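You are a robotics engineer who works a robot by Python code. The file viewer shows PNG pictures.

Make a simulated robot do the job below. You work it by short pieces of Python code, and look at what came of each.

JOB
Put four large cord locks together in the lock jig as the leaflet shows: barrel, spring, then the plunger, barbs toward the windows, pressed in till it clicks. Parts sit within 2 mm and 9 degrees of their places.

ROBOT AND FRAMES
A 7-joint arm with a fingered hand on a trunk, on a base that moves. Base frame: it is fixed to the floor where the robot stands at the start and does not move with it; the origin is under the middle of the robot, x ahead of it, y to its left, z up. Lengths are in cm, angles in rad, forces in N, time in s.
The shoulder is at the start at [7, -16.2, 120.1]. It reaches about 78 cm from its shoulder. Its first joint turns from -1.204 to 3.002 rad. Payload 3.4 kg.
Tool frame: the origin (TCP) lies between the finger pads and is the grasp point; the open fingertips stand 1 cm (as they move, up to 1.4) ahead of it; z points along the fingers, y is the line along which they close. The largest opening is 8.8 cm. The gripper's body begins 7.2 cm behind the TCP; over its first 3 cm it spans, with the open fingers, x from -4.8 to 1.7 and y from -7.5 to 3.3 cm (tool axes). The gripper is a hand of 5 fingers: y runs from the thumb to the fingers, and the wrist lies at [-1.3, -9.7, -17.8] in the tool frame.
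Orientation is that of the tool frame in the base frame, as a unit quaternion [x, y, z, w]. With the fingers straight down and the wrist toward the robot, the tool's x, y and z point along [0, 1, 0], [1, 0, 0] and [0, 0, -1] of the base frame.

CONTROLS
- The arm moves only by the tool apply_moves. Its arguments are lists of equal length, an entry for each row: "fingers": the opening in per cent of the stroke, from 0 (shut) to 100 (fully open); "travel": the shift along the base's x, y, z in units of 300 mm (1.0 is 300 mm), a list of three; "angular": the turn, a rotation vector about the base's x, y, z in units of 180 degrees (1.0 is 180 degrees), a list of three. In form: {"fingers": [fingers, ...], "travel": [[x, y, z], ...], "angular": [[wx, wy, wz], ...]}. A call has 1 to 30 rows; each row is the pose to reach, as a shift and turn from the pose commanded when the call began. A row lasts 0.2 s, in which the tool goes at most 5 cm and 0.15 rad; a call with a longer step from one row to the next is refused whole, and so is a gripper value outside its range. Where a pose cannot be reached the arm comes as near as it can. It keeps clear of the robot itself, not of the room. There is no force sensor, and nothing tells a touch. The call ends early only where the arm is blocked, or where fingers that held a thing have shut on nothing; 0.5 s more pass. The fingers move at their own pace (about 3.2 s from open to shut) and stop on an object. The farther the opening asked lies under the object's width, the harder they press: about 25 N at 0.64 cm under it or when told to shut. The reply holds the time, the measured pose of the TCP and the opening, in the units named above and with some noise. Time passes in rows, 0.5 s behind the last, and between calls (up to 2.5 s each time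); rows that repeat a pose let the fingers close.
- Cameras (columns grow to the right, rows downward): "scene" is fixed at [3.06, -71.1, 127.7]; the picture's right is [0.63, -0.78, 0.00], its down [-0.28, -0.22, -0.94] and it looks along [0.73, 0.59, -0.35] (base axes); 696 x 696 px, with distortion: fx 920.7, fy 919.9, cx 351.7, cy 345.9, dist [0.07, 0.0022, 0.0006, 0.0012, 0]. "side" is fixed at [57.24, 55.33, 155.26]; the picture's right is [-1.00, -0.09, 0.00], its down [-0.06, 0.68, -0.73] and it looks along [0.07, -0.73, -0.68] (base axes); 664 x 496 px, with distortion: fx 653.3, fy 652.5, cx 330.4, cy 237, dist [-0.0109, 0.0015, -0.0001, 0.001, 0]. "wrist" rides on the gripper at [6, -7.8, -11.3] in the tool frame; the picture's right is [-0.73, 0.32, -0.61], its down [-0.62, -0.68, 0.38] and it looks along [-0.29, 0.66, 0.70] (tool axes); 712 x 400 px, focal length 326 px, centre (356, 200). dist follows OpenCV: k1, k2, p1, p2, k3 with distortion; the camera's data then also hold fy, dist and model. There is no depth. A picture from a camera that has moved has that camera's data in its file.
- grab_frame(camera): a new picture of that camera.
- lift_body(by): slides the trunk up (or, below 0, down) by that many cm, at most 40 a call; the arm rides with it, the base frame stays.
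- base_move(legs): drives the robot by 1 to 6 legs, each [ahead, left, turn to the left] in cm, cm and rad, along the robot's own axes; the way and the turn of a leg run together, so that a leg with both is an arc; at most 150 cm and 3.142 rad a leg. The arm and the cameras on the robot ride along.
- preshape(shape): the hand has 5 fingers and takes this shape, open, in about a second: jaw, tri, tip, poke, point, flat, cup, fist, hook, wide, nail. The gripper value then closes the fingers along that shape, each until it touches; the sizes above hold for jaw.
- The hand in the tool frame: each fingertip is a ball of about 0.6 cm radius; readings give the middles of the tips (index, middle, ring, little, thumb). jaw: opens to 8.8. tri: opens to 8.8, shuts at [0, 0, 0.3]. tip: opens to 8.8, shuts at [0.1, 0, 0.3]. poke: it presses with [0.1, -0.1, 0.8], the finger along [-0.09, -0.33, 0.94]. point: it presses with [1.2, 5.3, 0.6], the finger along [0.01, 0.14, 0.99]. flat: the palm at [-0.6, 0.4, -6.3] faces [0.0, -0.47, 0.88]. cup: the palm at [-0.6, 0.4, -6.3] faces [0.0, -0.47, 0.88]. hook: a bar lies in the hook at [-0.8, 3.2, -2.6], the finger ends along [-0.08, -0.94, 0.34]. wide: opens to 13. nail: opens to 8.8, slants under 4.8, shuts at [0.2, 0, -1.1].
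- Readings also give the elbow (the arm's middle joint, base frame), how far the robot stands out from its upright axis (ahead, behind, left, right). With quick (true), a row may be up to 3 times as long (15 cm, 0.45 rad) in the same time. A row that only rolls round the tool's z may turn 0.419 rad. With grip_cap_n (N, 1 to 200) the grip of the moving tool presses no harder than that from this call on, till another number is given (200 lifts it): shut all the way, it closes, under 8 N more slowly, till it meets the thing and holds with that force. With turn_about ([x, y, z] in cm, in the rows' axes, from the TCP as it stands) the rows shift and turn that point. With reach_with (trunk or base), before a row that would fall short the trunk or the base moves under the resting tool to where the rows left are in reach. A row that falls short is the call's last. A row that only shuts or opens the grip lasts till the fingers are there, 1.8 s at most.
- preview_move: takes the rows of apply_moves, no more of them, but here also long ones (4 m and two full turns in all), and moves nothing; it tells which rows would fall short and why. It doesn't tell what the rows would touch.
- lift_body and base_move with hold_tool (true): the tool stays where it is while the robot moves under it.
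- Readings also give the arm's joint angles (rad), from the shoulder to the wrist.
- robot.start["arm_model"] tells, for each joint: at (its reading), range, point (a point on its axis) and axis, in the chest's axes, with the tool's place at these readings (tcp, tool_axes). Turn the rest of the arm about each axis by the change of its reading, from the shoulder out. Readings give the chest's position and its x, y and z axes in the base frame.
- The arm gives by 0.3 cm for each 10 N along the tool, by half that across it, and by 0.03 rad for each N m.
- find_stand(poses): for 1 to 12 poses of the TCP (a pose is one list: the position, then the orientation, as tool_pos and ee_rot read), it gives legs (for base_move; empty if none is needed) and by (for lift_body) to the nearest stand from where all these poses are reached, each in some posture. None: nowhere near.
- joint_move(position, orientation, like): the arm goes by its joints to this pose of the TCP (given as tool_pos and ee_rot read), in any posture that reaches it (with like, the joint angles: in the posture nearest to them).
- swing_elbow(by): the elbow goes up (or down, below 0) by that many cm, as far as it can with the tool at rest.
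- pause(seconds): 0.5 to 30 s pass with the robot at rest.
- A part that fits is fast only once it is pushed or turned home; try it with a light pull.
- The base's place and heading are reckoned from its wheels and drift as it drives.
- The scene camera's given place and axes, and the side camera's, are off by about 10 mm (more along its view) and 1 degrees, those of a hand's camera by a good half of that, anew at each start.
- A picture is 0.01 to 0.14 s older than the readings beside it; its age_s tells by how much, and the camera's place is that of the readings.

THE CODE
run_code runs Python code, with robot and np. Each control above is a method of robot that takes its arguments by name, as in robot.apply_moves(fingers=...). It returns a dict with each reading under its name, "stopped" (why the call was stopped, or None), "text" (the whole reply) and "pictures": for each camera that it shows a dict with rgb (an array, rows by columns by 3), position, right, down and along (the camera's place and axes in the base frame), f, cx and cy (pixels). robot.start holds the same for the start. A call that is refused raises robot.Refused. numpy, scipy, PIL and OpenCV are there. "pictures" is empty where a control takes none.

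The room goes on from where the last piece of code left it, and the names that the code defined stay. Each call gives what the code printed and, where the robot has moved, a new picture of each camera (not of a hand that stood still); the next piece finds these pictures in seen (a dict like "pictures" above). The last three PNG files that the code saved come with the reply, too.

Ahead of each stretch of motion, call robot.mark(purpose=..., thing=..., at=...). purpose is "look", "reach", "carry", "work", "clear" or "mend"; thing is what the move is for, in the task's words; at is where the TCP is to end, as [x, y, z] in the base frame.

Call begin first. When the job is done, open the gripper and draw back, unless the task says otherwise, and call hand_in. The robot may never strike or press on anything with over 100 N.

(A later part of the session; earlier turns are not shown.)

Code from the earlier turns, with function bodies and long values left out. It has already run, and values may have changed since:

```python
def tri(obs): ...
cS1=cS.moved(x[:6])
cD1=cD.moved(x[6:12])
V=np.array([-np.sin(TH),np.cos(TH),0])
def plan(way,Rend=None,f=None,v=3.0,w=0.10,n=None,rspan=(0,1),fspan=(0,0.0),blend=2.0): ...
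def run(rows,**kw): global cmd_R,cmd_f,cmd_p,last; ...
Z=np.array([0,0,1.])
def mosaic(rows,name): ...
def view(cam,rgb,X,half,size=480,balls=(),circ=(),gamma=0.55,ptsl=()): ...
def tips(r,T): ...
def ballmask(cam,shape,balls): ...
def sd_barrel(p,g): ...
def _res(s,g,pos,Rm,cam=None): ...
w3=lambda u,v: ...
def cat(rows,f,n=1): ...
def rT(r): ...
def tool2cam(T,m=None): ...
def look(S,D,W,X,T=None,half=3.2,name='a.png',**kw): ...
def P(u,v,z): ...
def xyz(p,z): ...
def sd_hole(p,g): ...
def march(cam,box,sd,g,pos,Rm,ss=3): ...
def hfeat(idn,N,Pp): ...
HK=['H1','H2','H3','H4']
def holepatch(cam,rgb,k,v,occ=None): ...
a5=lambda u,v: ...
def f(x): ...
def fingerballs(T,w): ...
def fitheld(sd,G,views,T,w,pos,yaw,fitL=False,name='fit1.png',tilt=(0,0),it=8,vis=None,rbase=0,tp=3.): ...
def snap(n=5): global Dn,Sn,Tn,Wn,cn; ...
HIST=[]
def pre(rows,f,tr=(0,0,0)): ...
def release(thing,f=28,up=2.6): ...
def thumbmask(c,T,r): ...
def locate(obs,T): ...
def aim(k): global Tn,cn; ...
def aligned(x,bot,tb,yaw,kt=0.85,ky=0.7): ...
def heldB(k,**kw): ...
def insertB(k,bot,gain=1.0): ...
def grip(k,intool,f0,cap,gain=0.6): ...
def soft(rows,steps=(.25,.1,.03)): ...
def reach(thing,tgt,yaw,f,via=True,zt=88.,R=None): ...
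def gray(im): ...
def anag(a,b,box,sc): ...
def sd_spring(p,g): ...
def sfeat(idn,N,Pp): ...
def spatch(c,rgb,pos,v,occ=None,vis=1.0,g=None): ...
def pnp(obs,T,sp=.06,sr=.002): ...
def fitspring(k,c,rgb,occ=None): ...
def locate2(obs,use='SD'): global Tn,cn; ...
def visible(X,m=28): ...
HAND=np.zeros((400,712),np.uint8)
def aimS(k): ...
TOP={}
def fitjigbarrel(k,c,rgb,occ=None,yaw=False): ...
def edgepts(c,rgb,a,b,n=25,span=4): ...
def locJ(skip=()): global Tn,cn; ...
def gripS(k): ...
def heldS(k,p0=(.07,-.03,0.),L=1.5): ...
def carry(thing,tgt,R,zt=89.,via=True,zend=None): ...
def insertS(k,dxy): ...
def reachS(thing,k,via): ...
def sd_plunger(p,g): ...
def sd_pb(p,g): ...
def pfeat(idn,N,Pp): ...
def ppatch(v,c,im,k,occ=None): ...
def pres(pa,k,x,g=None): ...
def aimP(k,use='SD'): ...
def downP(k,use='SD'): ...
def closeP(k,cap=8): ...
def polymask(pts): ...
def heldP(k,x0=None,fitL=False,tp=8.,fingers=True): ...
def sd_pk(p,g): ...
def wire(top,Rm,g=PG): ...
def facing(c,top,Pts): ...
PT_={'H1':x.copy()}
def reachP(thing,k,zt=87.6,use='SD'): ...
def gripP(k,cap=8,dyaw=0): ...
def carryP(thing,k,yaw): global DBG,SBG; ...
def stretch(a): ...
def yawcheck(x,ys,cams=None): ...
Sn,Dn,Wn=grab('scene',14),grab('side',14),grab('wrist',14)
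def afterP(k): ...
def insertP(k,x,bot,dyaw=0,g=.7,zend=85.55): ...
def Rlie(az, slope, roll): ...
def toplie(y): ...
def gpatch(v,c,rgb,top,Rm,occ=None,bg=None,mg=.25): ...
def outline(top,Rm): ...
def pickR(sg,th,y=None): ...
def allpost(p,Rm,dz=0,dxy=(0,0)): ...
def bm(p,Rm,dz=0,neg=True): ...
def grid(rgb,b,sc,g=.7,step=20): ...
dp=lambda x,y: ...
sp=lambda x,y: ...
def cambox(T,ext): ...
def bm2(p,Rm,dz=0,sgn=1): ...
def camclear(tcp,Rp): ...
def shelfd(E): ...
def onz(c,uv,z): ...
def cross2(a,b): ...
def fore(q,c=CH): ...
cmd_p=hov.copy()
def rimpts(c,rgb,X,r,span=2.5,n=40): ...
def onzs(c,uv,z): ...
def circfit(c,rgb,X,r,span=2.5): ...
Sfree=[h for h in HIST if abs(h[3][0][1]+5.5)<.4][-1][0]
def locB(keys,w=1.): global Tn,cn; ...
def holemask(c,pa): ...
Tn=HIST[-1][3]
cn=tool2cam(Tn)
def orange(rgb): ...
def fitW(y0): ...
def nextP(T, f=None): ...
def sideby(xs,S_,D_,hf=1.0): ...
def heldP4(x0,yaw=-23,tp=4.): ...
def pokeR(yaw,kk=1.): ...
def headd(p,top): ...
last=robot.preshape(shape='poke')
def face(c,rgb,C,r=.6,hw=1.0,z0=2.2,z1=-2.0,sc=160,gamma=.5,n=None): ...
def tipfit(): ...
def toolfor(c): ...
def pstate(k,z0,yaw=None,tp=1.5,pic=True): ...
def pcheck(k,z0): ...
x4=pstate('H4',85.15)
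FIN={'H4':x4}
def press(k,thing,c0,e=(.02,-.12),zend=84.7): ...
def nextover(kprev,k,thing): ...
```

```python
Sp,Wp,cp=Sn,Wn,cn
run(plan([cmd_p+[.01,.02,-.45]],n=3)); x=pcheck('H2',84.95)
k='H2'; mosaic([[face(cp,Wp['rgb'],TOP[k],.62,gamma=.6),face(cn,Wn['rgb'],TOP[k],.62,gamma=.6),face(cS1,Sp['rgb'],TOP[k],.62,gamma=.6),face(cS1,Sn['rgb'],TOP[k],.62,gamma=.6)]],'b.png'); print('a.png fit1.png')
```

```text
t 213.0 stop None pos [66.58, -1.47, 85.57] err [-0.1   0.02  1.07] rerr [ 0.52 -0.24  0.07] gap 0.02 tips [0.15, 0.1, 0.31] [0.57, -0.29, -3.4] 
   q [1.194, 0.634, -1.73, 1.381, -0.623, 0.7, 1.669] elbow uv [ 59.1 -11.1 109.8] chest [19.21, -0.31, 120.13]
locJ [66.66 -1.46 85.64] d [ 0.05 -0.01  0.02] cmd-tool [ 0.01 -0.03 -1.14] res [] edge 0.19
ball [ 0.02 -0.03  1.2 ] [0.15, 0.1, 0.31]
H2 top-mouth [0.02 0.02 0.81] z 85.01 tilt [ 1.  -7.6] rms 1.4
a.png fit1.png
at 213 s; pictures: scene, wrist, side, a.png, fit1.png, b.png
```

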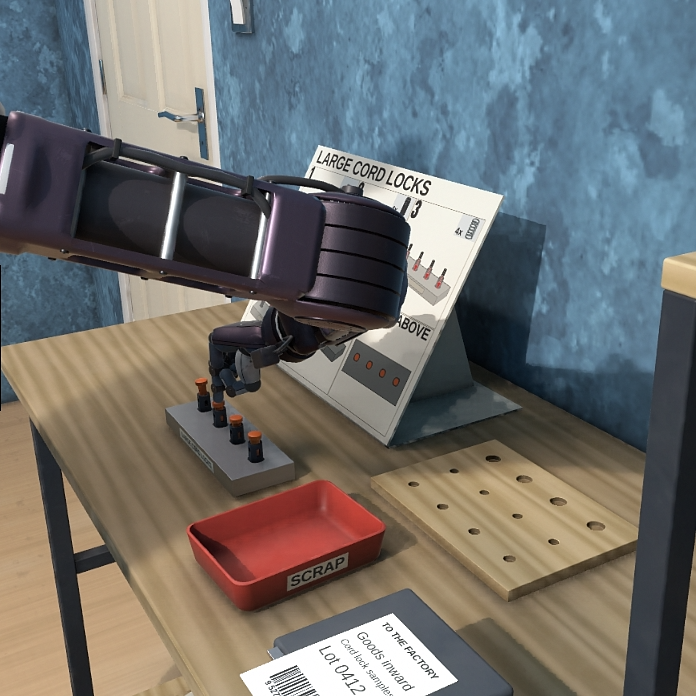

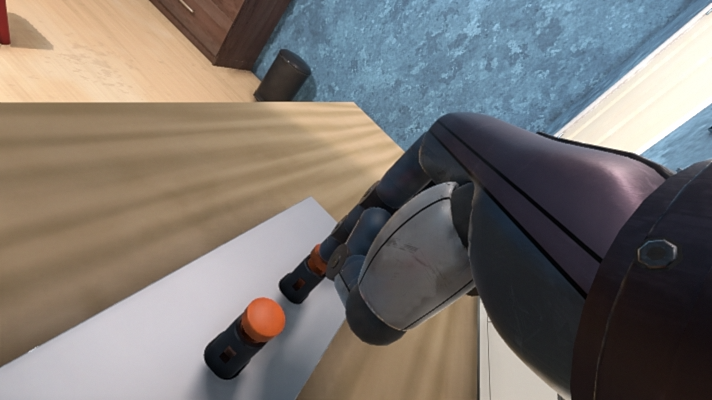

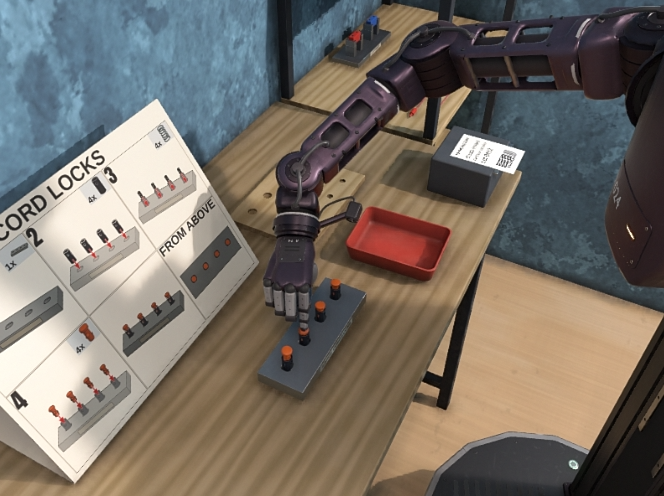

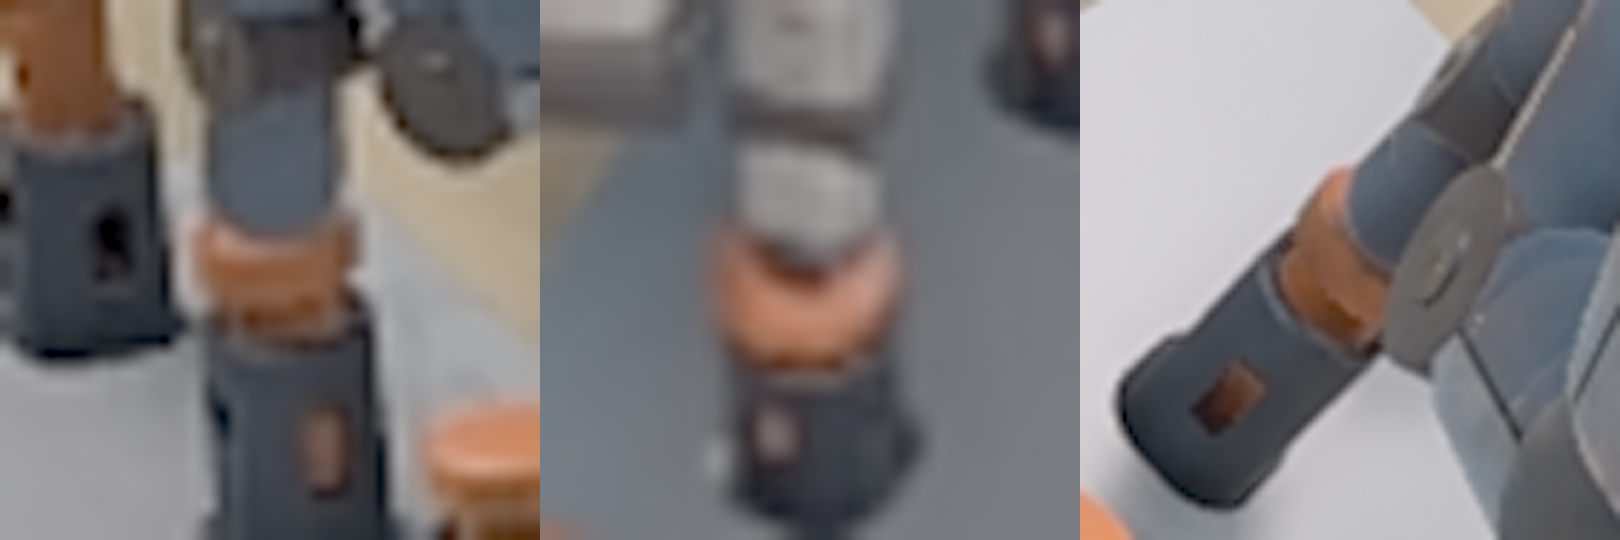

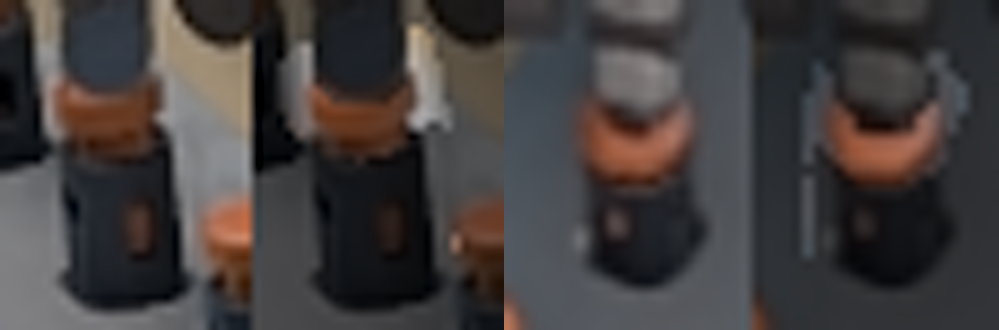

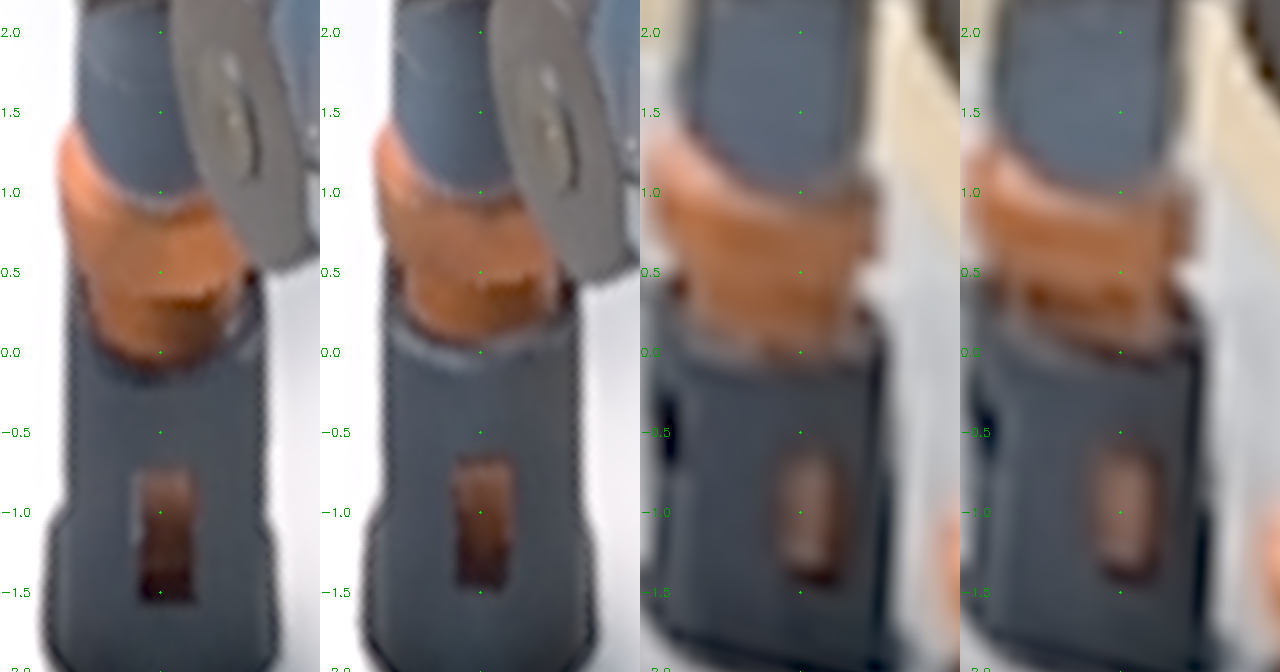

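```python
PT_['H1']=pstate('H1',85.82,tp=3,pic=False)
nextover('H2','H1','first plunger'); pstate('H3',85.05,pic=False); pstate('H4',85.1,pic=False); print('a.png b.png fit1.png')
```

```text
H1 top-mouth [-0.08  0.08  1.65] z 85.84 tilt [-1.4 -3.1] rms 0.78
t 214.9 stop None pos [68.47, 3.21, 87.43] err [0.18 0.02 0.18] rerr [-0.17  0.13  0.05] gap 0.02 tips [0.24, -0.25, 0.11] [0.57, -0.29, -3.4] 
   q [1.26, 0.515, -1.758, 1.333, -0.635, 0.667, 1.772] elbow uv [ 60.3  -7.1 110.9] chest [19.51, -0.27, 120.11]
locJ [68.49  3.11 87.39] d [-0.   -0.04 -0.02] cmd-tool [-0.2   0.08 -0.13] res [] edge 0.37
[0.24, -0.25, 0.11]
tip [68.21  2.87 87.31] read [68.22  2.92 87.22] in tool [ 0.27 -0.27  0.01] [array([ 0.6, -0.4]), array([0.4, 0.4])] 0.596116947688781
tip-top [ 0.01 -0.46  1.47]
H2 top-mouth [ 0.03 -0.01  0.82] z 85.02 tilt [-1.9  0.1] rms 1.25
H3 top-mouth [-0.02 -0.02  0.81] z 85.0 tilt [-2.4 -0.3] rms 0.87
H4 top-mouth [-0.02 -0.08  0.91] z 85.1 tilt [ 1.3 -0.9] rms 0.87
a.png b.png fit1.png
at 215 s; pictures: scene, wrist, side, fit1.png, a.png, b.png
```

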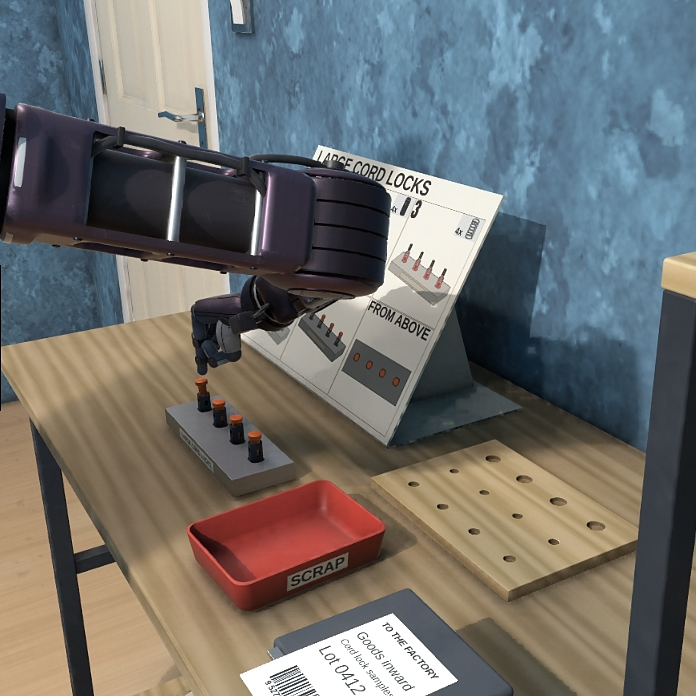

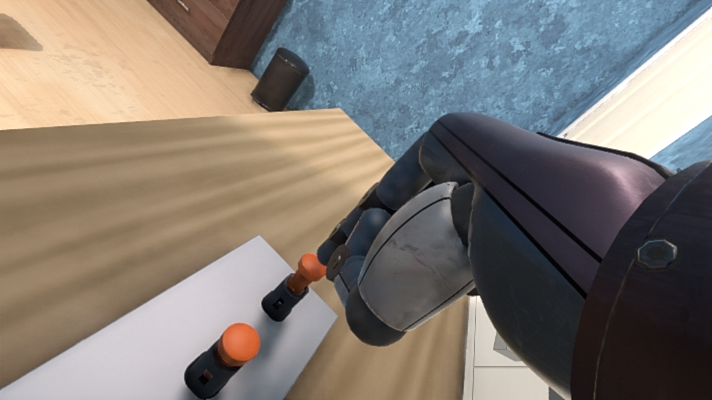

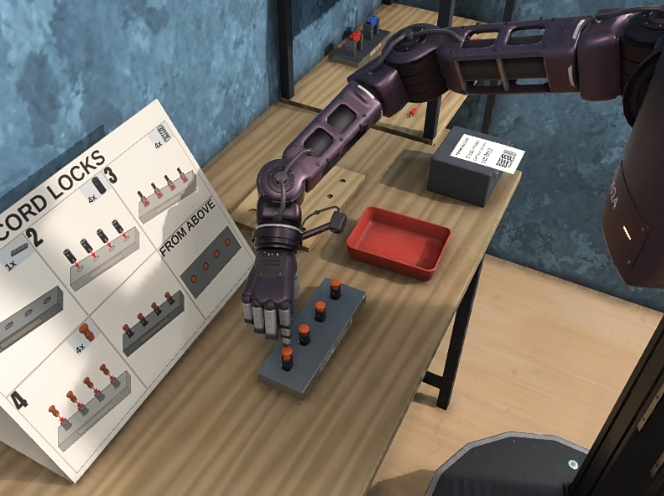

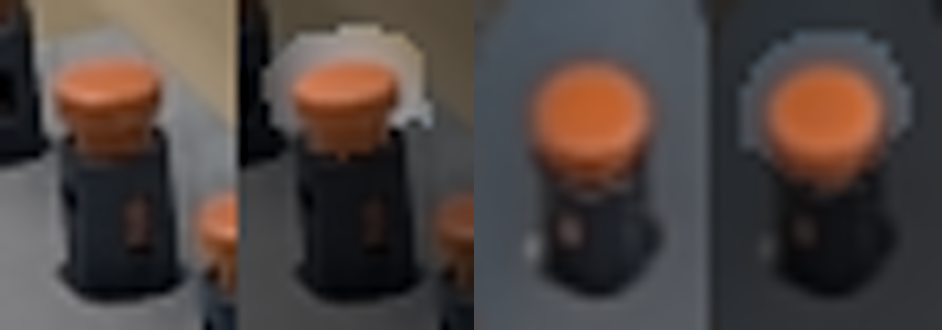

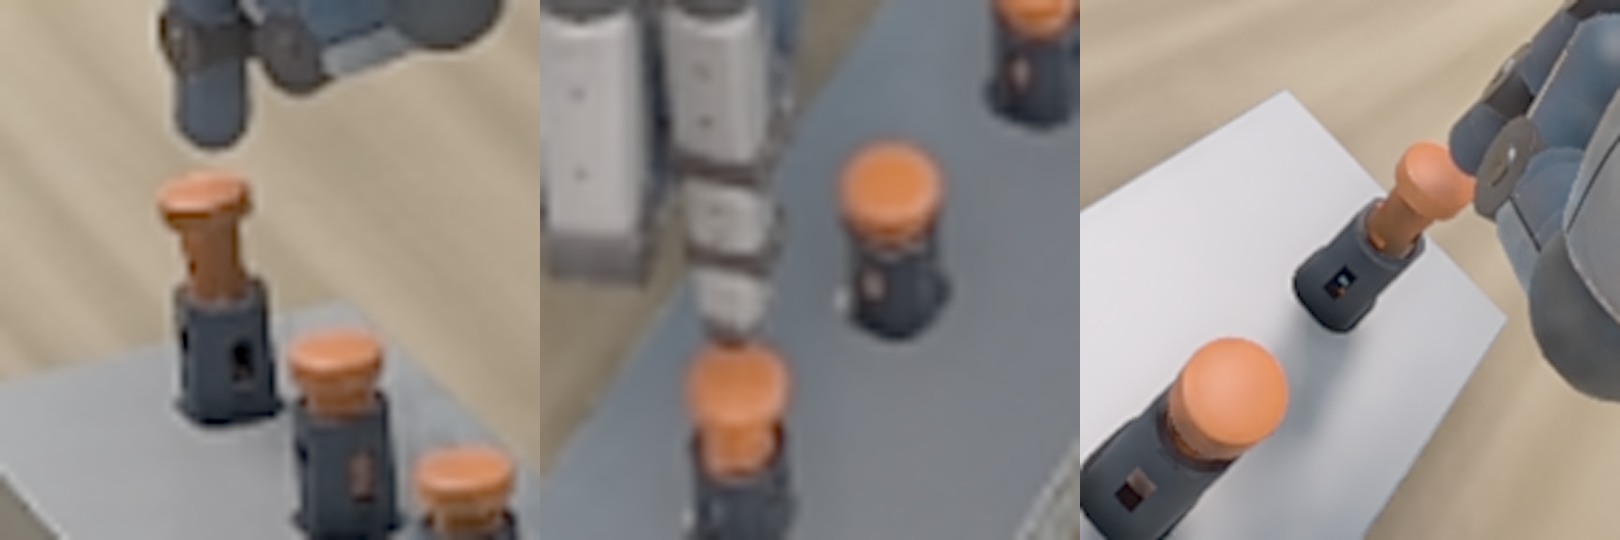

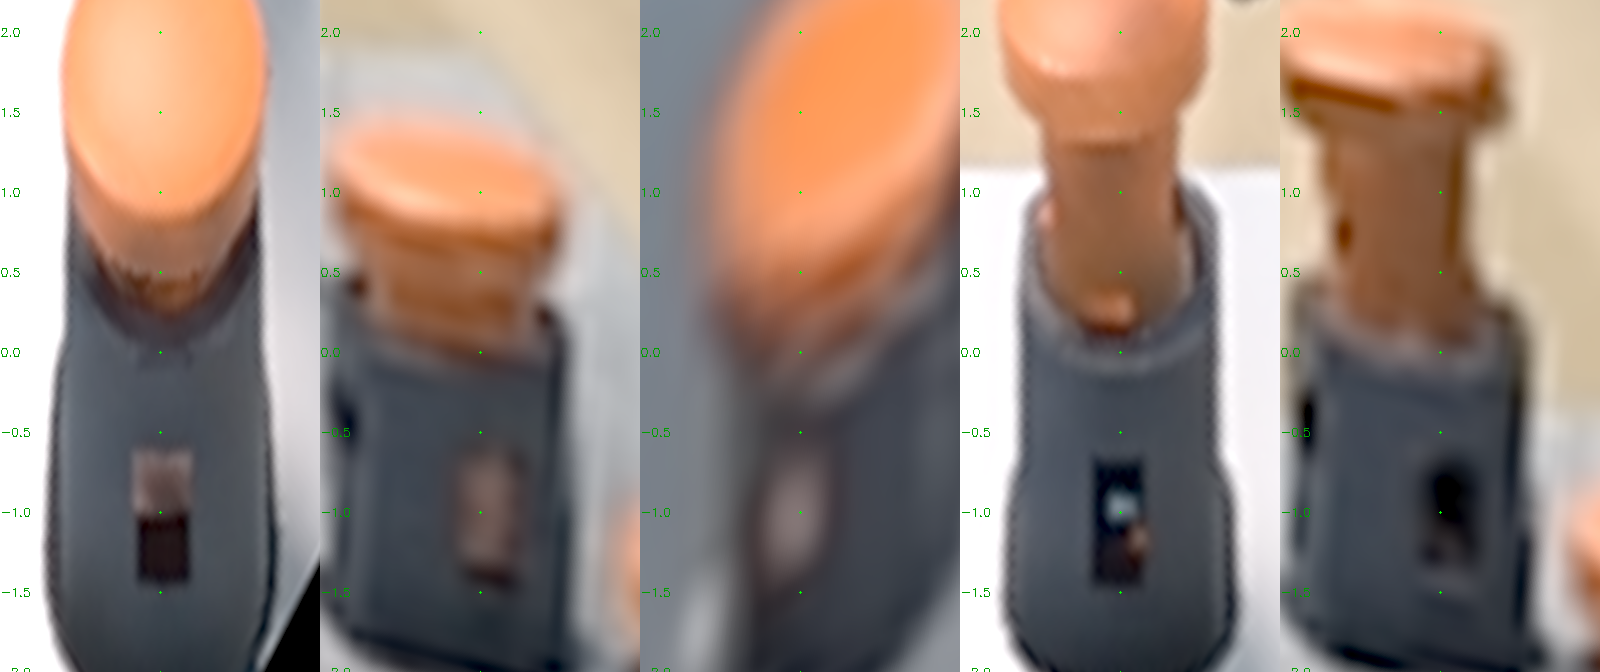

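```python
snap(6); locJ(skip=HK); tp_=tipfit()
BALL=np.array([.23,-.2,.14])
x=press('H1','first plunger',PT_['H1'][:3]+[-.1,.04,.54],e=(-.06,0.),zend=84.6); print('a.png b.png fit1.png')
```

```text
locJ [68.49  3.11 87.39] d [-0.   -0.04 -0.02] cmd-tool [-0.2   0.08 -0.13] res [] edge 0.37
tip [68.21  2.87 87.31] read [68.22  2.92 87.22] in tool [ 0.27 -0.27  0.01] [array([ 0.6, -0.4]), array([0.4, 0.4])] 0.5954353530084315
t 217.3 stop None pos [68.5, 3.5, 85.79] err [0.03 0.11 1.01] rerr [ 0.52 -0.24  0.07] gap 0.02 tips [0.19, 0.22, 0.33] [0.57, -0.29, -3.4] 
   q [1.208, 0.483, -1.733, 1.264, -0.625, 0.681, 1.714] elbow uv [ 59.8  -6.4 109.6] chest [19.33, -0.31, 120.22]
locJ [68.56  3.42 85.76] d [ 0.04 -0.07 -0.04] cmd-tool [-0.09 -0.03 -0.98] res [] edge 0.33
ball [0.03 0.03 1.38] [0.19, 0.22, 0.33]
H1 top-mouth [0.09 0.35 0.94] z 85.13 tilt [ 0.9 -3.2] rms 1.3
a.png b.png fit1.png
at 217 s; pictures: scene, wrist, side, a.png, b.png, fit1.png
```

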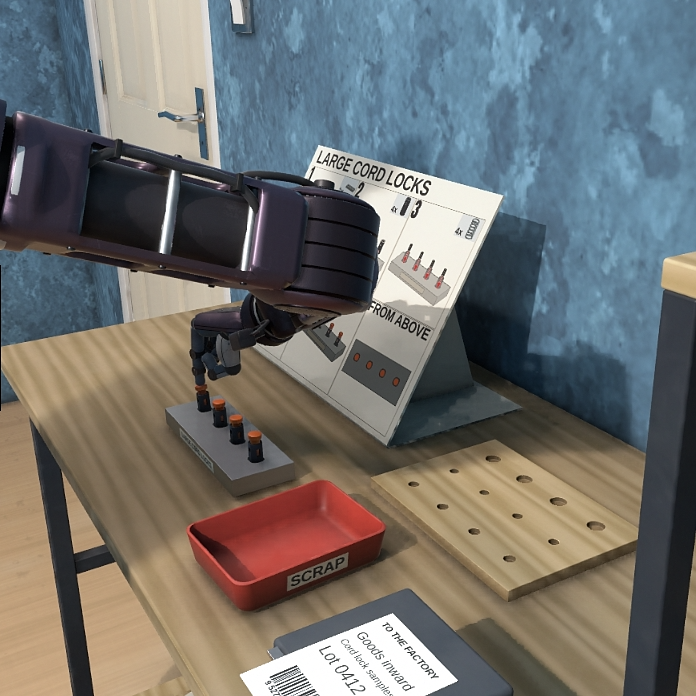

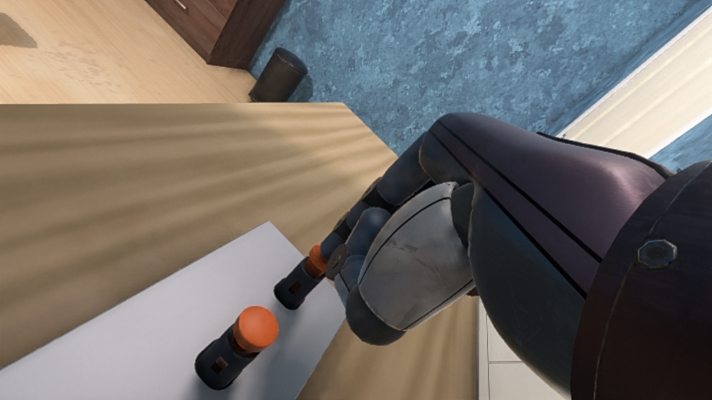

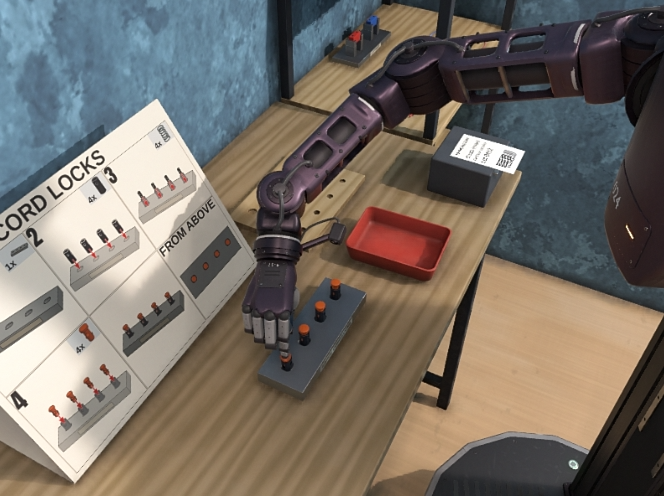

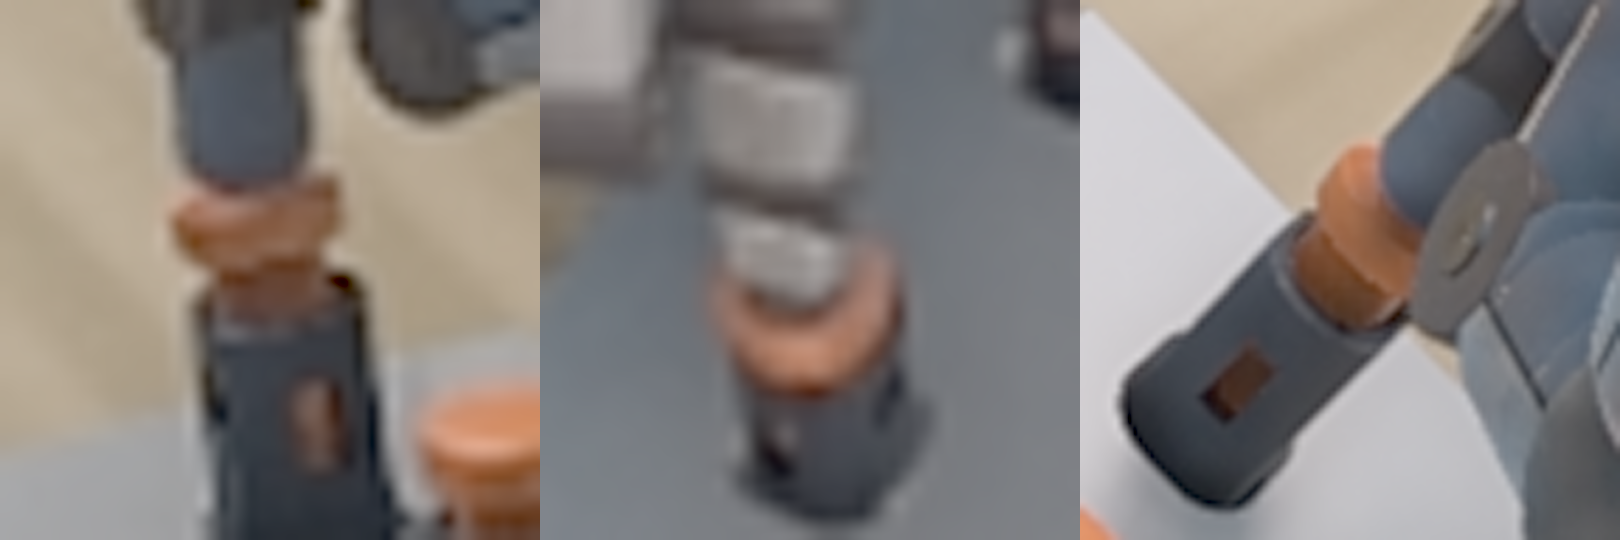

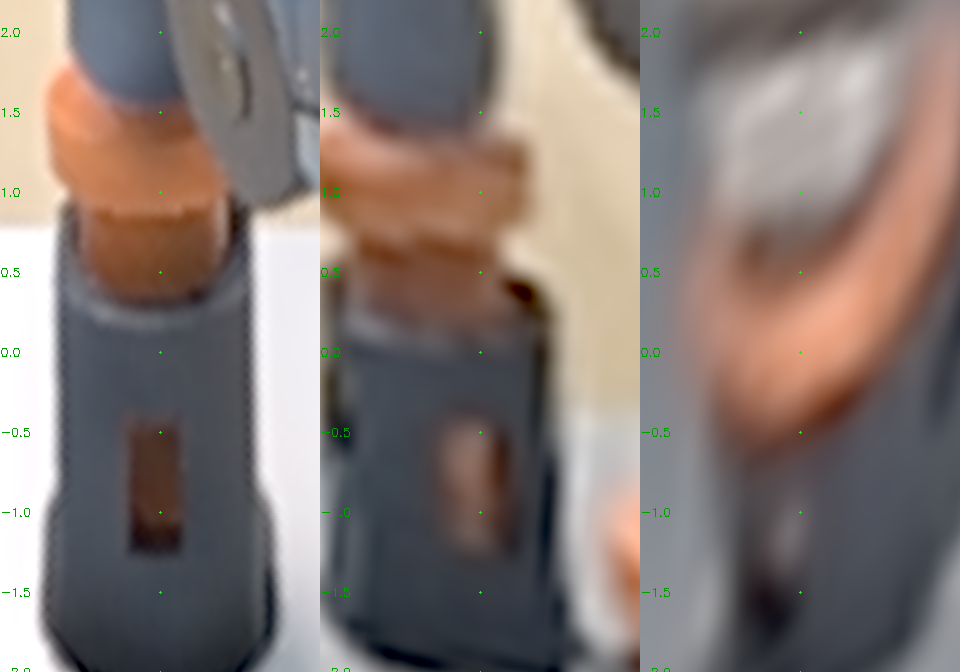

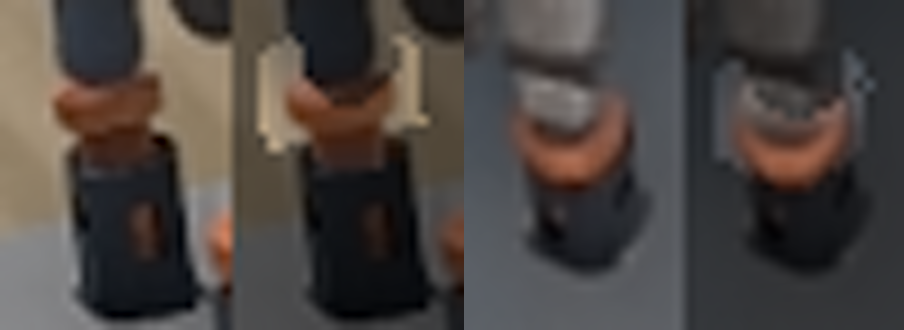

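```python
BALL=np.array([.16,.2,.32])
run(plan([cmd_p+[-.08,-.33,0]],n=3)); x=pcheck('H1',85.02); print('a.png b.png fit1.png')
```

```text
t 218.4 stop None pos [68.32, 3.26, 85.78] err [-0.07  0.2   1.  ] rerr [ 0.53 -0.26  0.18] gap 0.02 tips [0.19, 0.34, 0.31] [0.57, -0.29, -3.4] 
   q [1.208, 0.492, -1.733, 1.272, -0.625, 0.682, 1.712] elbow uv [ 59.8  -6.9 109.7] chest [19.37, -0.27, 120.2]
locJ [68.49  3.15 85.76] d [ 0.12 -0.05 -0.01] cmd-tool [-0.1  -0.09 -0.98] res [] edge 0.51
ball [0.04 0.2  1.35] [0.19, 0.34, 0.31]
H1 top-mouth [0.05 0.13 0.87] z 85.06 tilt [-2.3 -1.2] rms 0.78
a.png b.png fit1.png
at 219 s; pictures: scene, wrist, side, a.png, b.png, fit1.png
```

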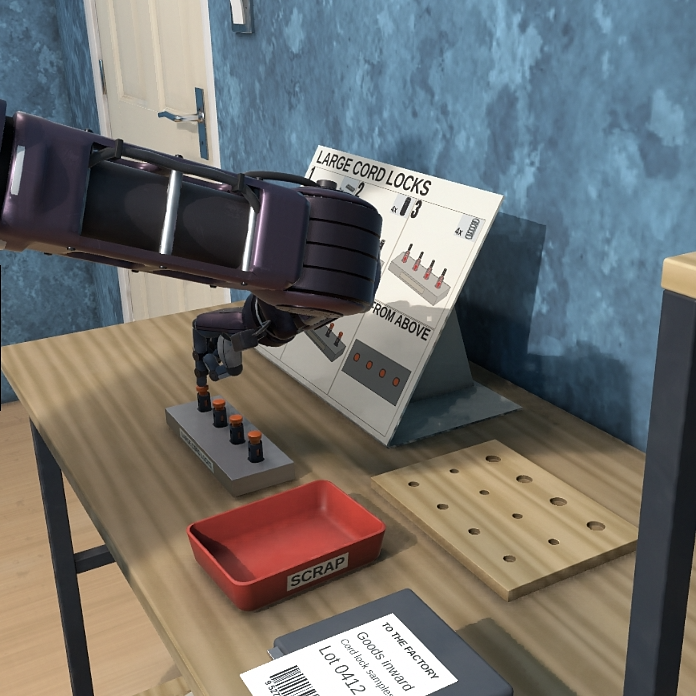

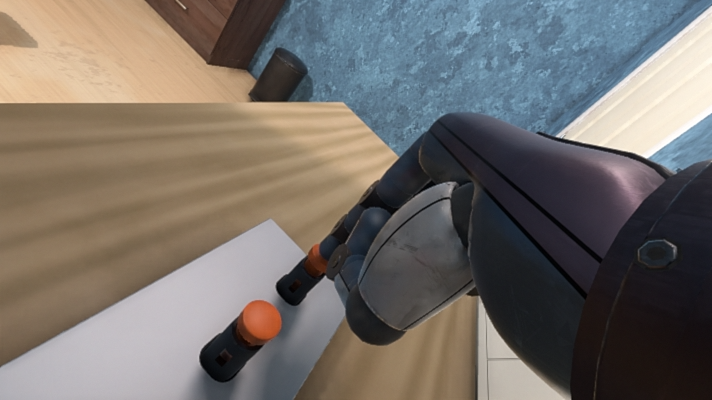

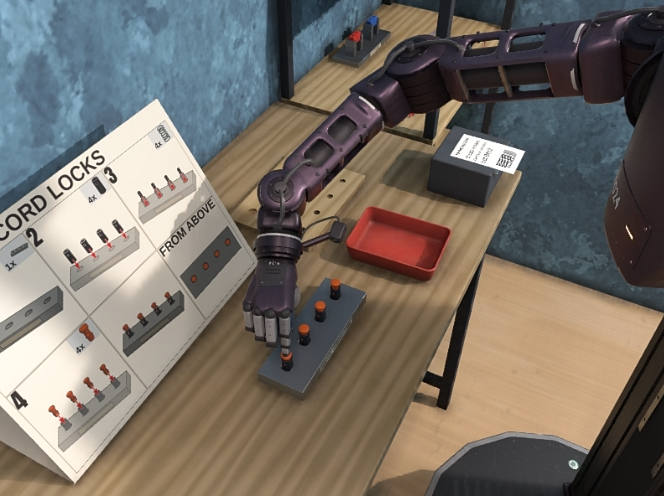

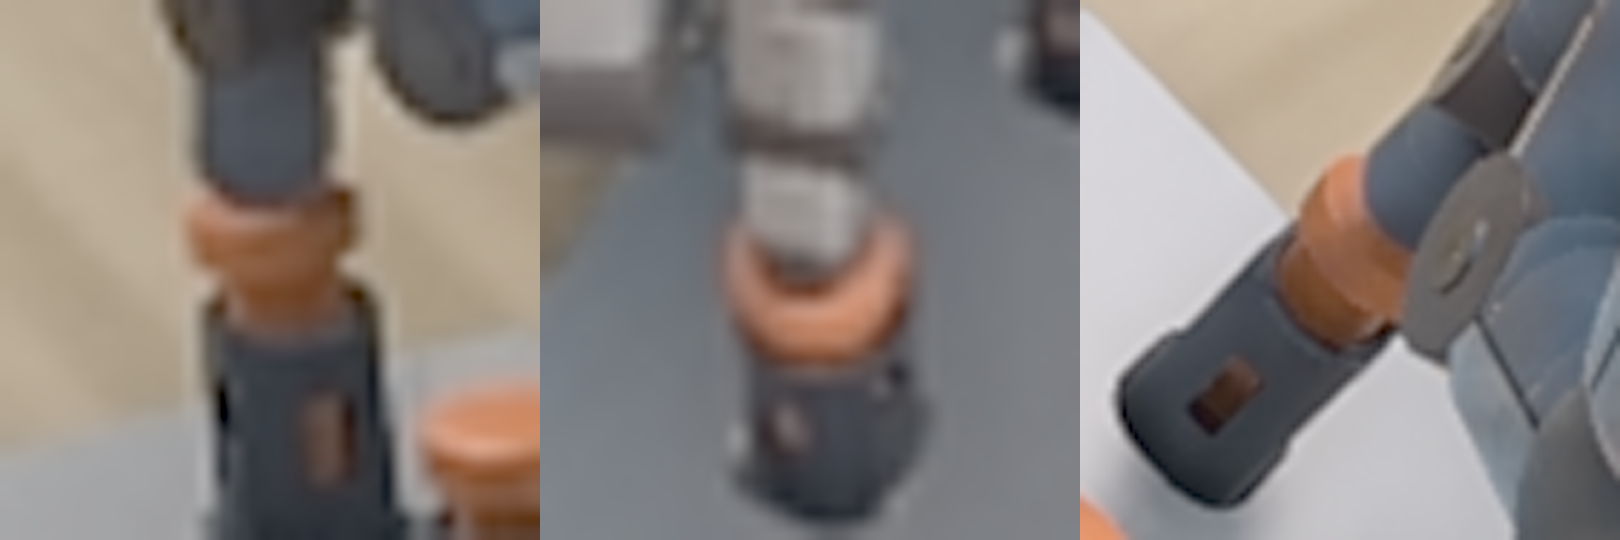

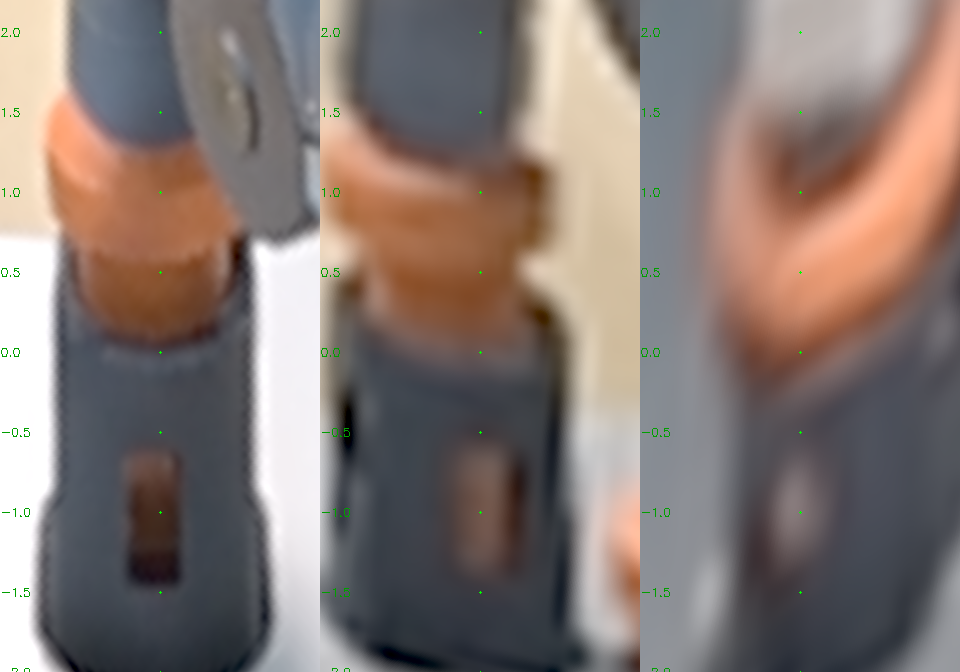

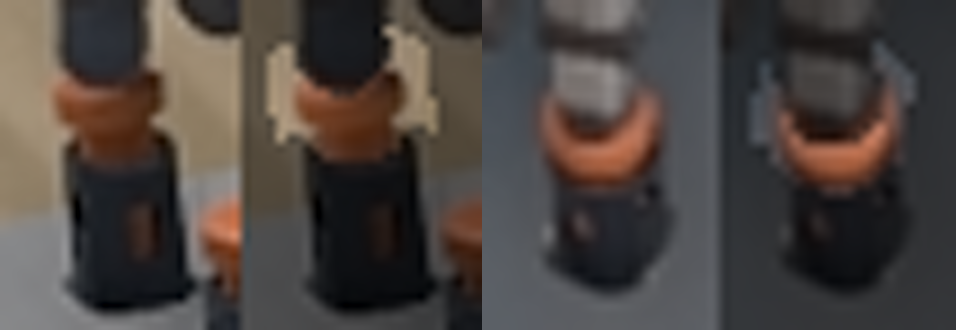

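```python
BALL=np.array([.18,.3,.32]); Sp,Wp,cp=Sn,Wn,cn
run(plan([cmd_p+[-.03,-.17,-.22]],n=3)); x=pcheck('H1',85.02)
k='H1'; mosaic([[face(cp,Wp['rgb'],TOP[k],.62,gamma=.6),face(cn,Wn['rgb'],TOP[k],.62,gamma=.6),face(cS1,Sp['rgb'],TOP[k],.62,gamma=.6),face(cS1,Sn['rgb'],TOP[k],.62,gamma=.6)]],'b.png'); print('a.png fit1.png')
```

```text
t 219.4 stop None pos [68.44, 3.1, 85.68] err [0.08 0.21 1.12] rerr [ 0.53 -0.26  0.18] gap 0.02 tips [0.19, 0.07, 0.33] [0.57, -0.29, -3.4] 
   q [1.203, 0.49, -1.73, 1.264, -0.623, 0.686, 1.707] elbow uv [ 59.9  -6.5 109.7] chest [19.29, -0.24, 120.19]
locJ [68.48  3.09 85.69] d [ 0.03 -0.01 -0.01] cmd-tool [-0.12 -0.21 -1.13] res [] edge 0.16
ball [0.01 0.24 1.32] [0.19, 0.07, 0.33]
H1 top-mouth [0.05 0.07 0.8 ] z 85.0 tilt [-0.5 -0.7] rms 1.38
a.png fit1.png
at 219 s; pictures: scene, wrist, side, a.png, fit1.png, b.png
```

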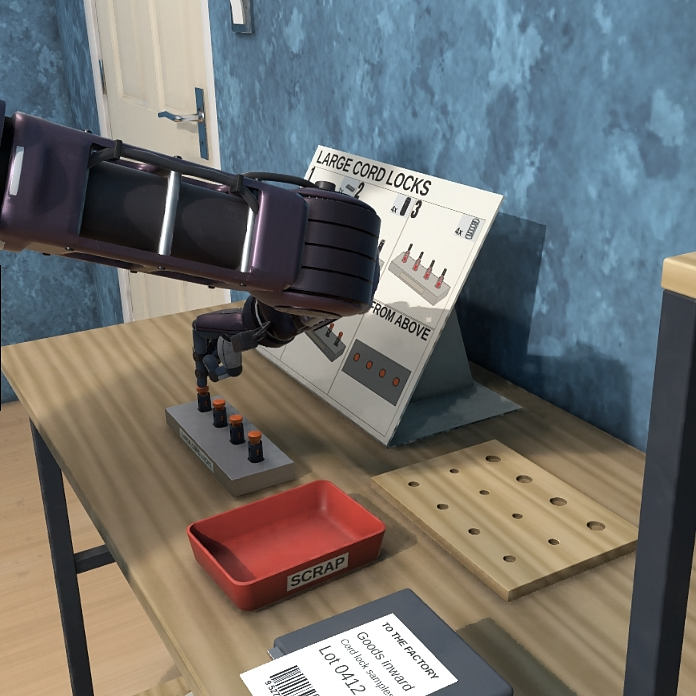

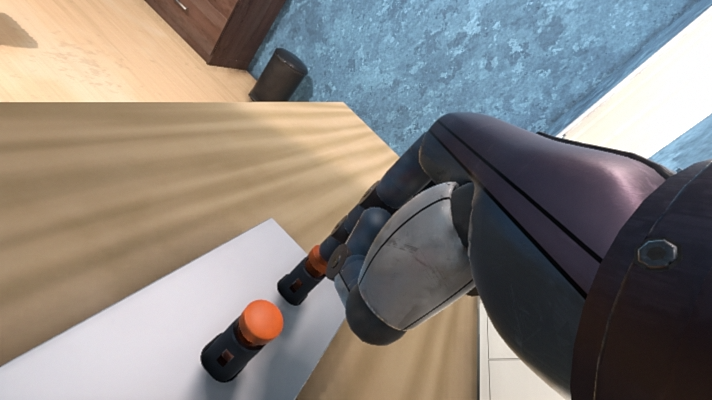

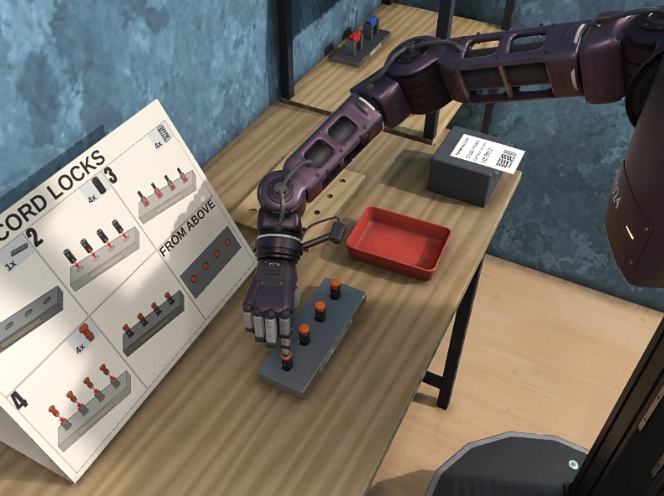

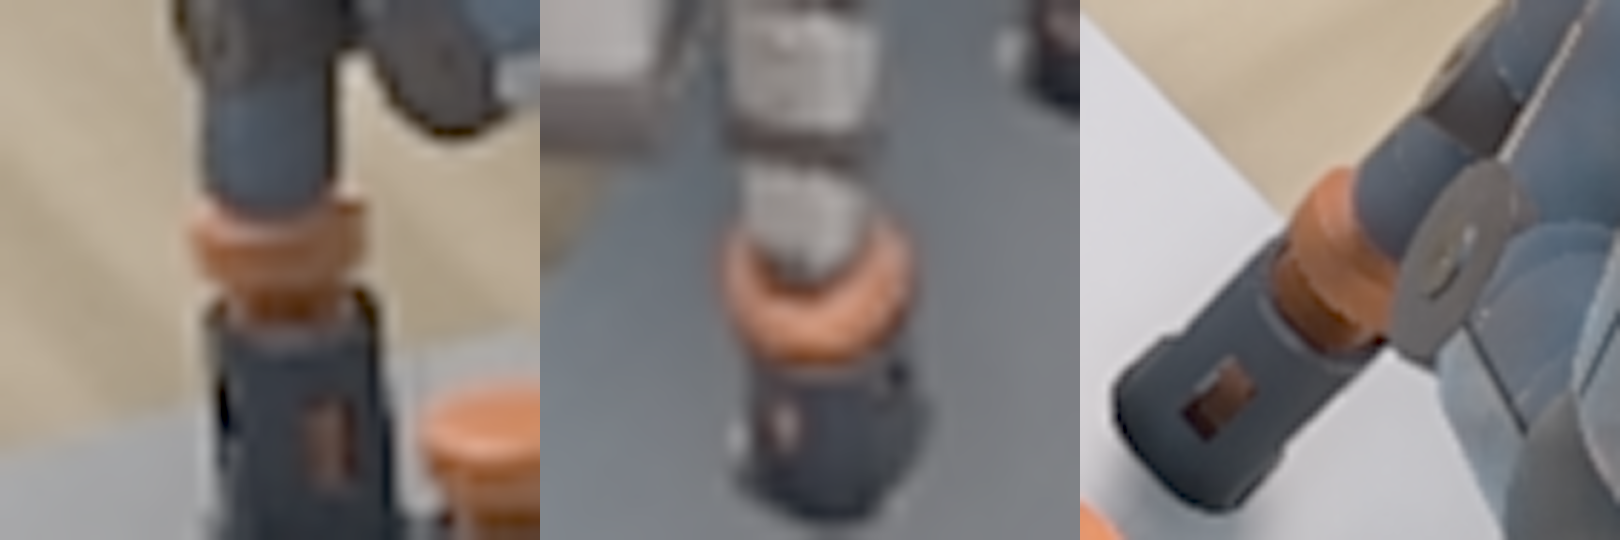

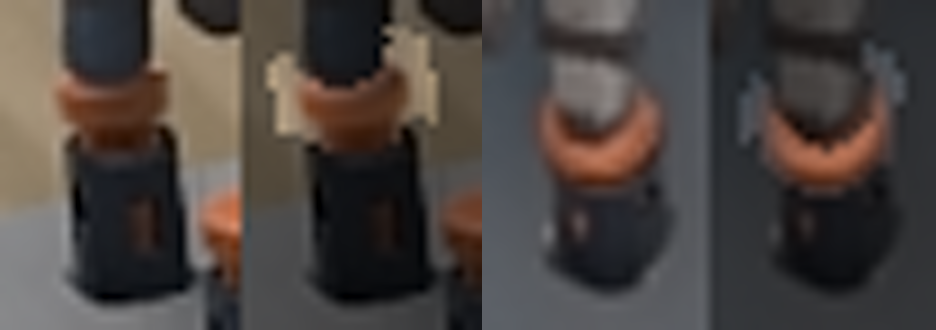

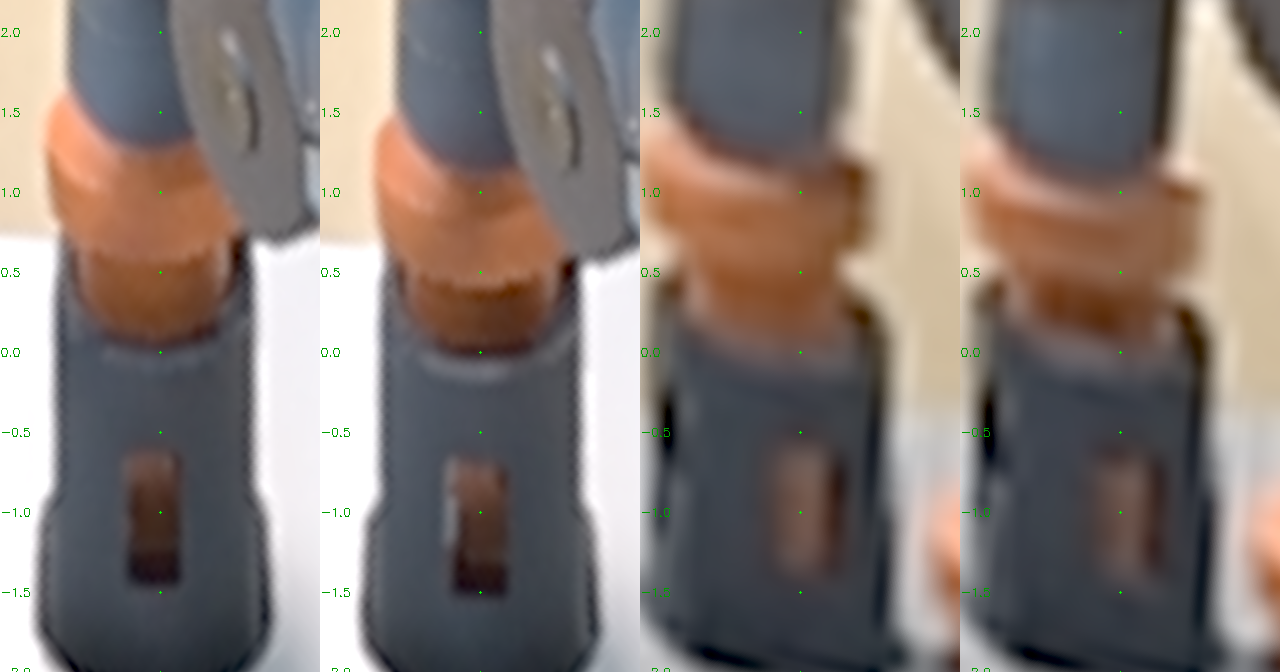

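```python
BALL=np.array([.15,.12,.32]); k='H4'; top=pstate('H4',85.1,pic=False)[:3]
tg=toolfor(top+[0,0,.54+.6])
rows=soft(plan([xyz(cmd_p,87.5)+[.05,.15,0],xyz(tg,87.5),tg+.2*Z],None,v=2.2,blend=1.2),(.15,.05)); t=robot.preview_move(**rows)['text']; print(t[:24])
robot.mark(purpose='reach',thing='head of the fourth plunger',at=tg.round(1).tolist())
run(rows); snap(8); locJ(skip=HK); print(last['fingertips'][0]); tp_=tipfit(); print('tip-top',(tp_-top).round(2))
for h in ('H1','H2','H3'): FIN[h]=pstate(h,85.02,pic=False)
look(Sn,Dn,Wn,TOP[k]+1.2*Z,Tn,half=3,name='a.png')
# the leaflet's finished view, from the sharpest wrist pictures so far
Xl,e=tri([(cS1,np.array([322,332.])),(cD1,np.array([153,317.]))]); print(Xl,e)
cand=[]
for i,h in enumerate(HIST):
    c=tool2cam(h[3]); d=(Xl-c.C)@c.R[:,2]
    if d<=0: continue
    uv=c.proj(Xl)
    if 5<uv[0]<707 and 5<uv[1]<395 and not HAND[int(uv[1]),int(uv[0])]: cand.append((d,i,uv.round()))
cand.sort(key=lambda a:a[0]); print(cand[:12])
ims=[view(cS1,Sfree['rgb'],Xl,5,600,gamma=.9)]+[view(tool2cam(HIST[i][3]),HIST[i][2]['rgb'],Xl,5,600,gamma=.9) for d,i,uv in cand[::max(1,len(cand)//5)][:5]]
mosaic([ims[:3],ims[3:]] if len(ims)>3 else [ims],'b.png')
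```

```text
H4 top-mouth [ 0.   -0.07  0.91] z 85.11 tilt [ 1.9 -1.7] rms 0.87
every row is in reach
fi
t 222.8 stop None pos [63.16, -10.42, 86.38] err [-0.02  0.01 -0.11] rerr [-0.06  0.13  0.04] gap 0.02 tips [0.19, 0.07, 0.33] [0.57, -0.29, -3.4] 
   q [1.189, 0.906, -1.726, 1.546, -0.616, 0.78, 1.588] elbow uv [ 57.4 -19.  111.9] chest [19.43, -0.32, 120.16]
locJ [ 63.2  -10.45  86.43] d [ 0.04 -0.01 -0.  ] cmd-tool [-0.02  0.01  0.06] res [] edge 0.18
[0.19, 0.07, 0.33]
tip [ 63.02 -10.22  86.22] read [ 62.99 -10.26  86.16] in tool [0.16 0.13 0.29] [array([-0.2,  0.2]), array([-0.1, -0.1])] 0.5797920092412167
tip-top [ 0.01 -0.01  1.11]
H1 top-mouth [ 0.02 -0.    0.84] z 85.04 tilt [-0.  -1.2] rms 0.75
H2 top-mouth [ 0.03 -0.03  0.83] z 85.02 tilt [-0.9 -0.3] rms 1.23
H3 top-mouth [-0.02 -0.02  0.81] z 85.0 tilt [-2.1  0.3] rms 1.02
[86.83086345  0.58182466 86.75721967] [array([ 0.6, -0.6]), array([0.5, 0.6])]
[(np.float64(20.750792526568482), 69, array([697.,  78.])), (np.float64(21.200370219727365), 68, array([692.,  83.])), (np.float64(23.549372835890587), 1, array([405.,   7.])), (np.float64(24.409040706616548), 22, array([391.,  21.])), (np.float64(24.63430289257507), 0, array([391.,  24.])), (np.float64(25.306203369140032), 21, array([382.,  33.])), (np.float64(25.41630331885253), 23, array([379.,  37.])), (np.float64(25.512510931192896), 45, array([397.,  40.])), (np.float64(25.717141599046137), 42, array([366.,  38.])), (np.float64(25.801894960860583), 44, array([392.,  44.])), (np.float64(25.99882790804029), 43, array([380.,  46.])), (np.float64(26.589972844582846), 46, array([381.,  55.]))]
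at 223 s; pictures: scene, wrist, side, a.png, b.png
```

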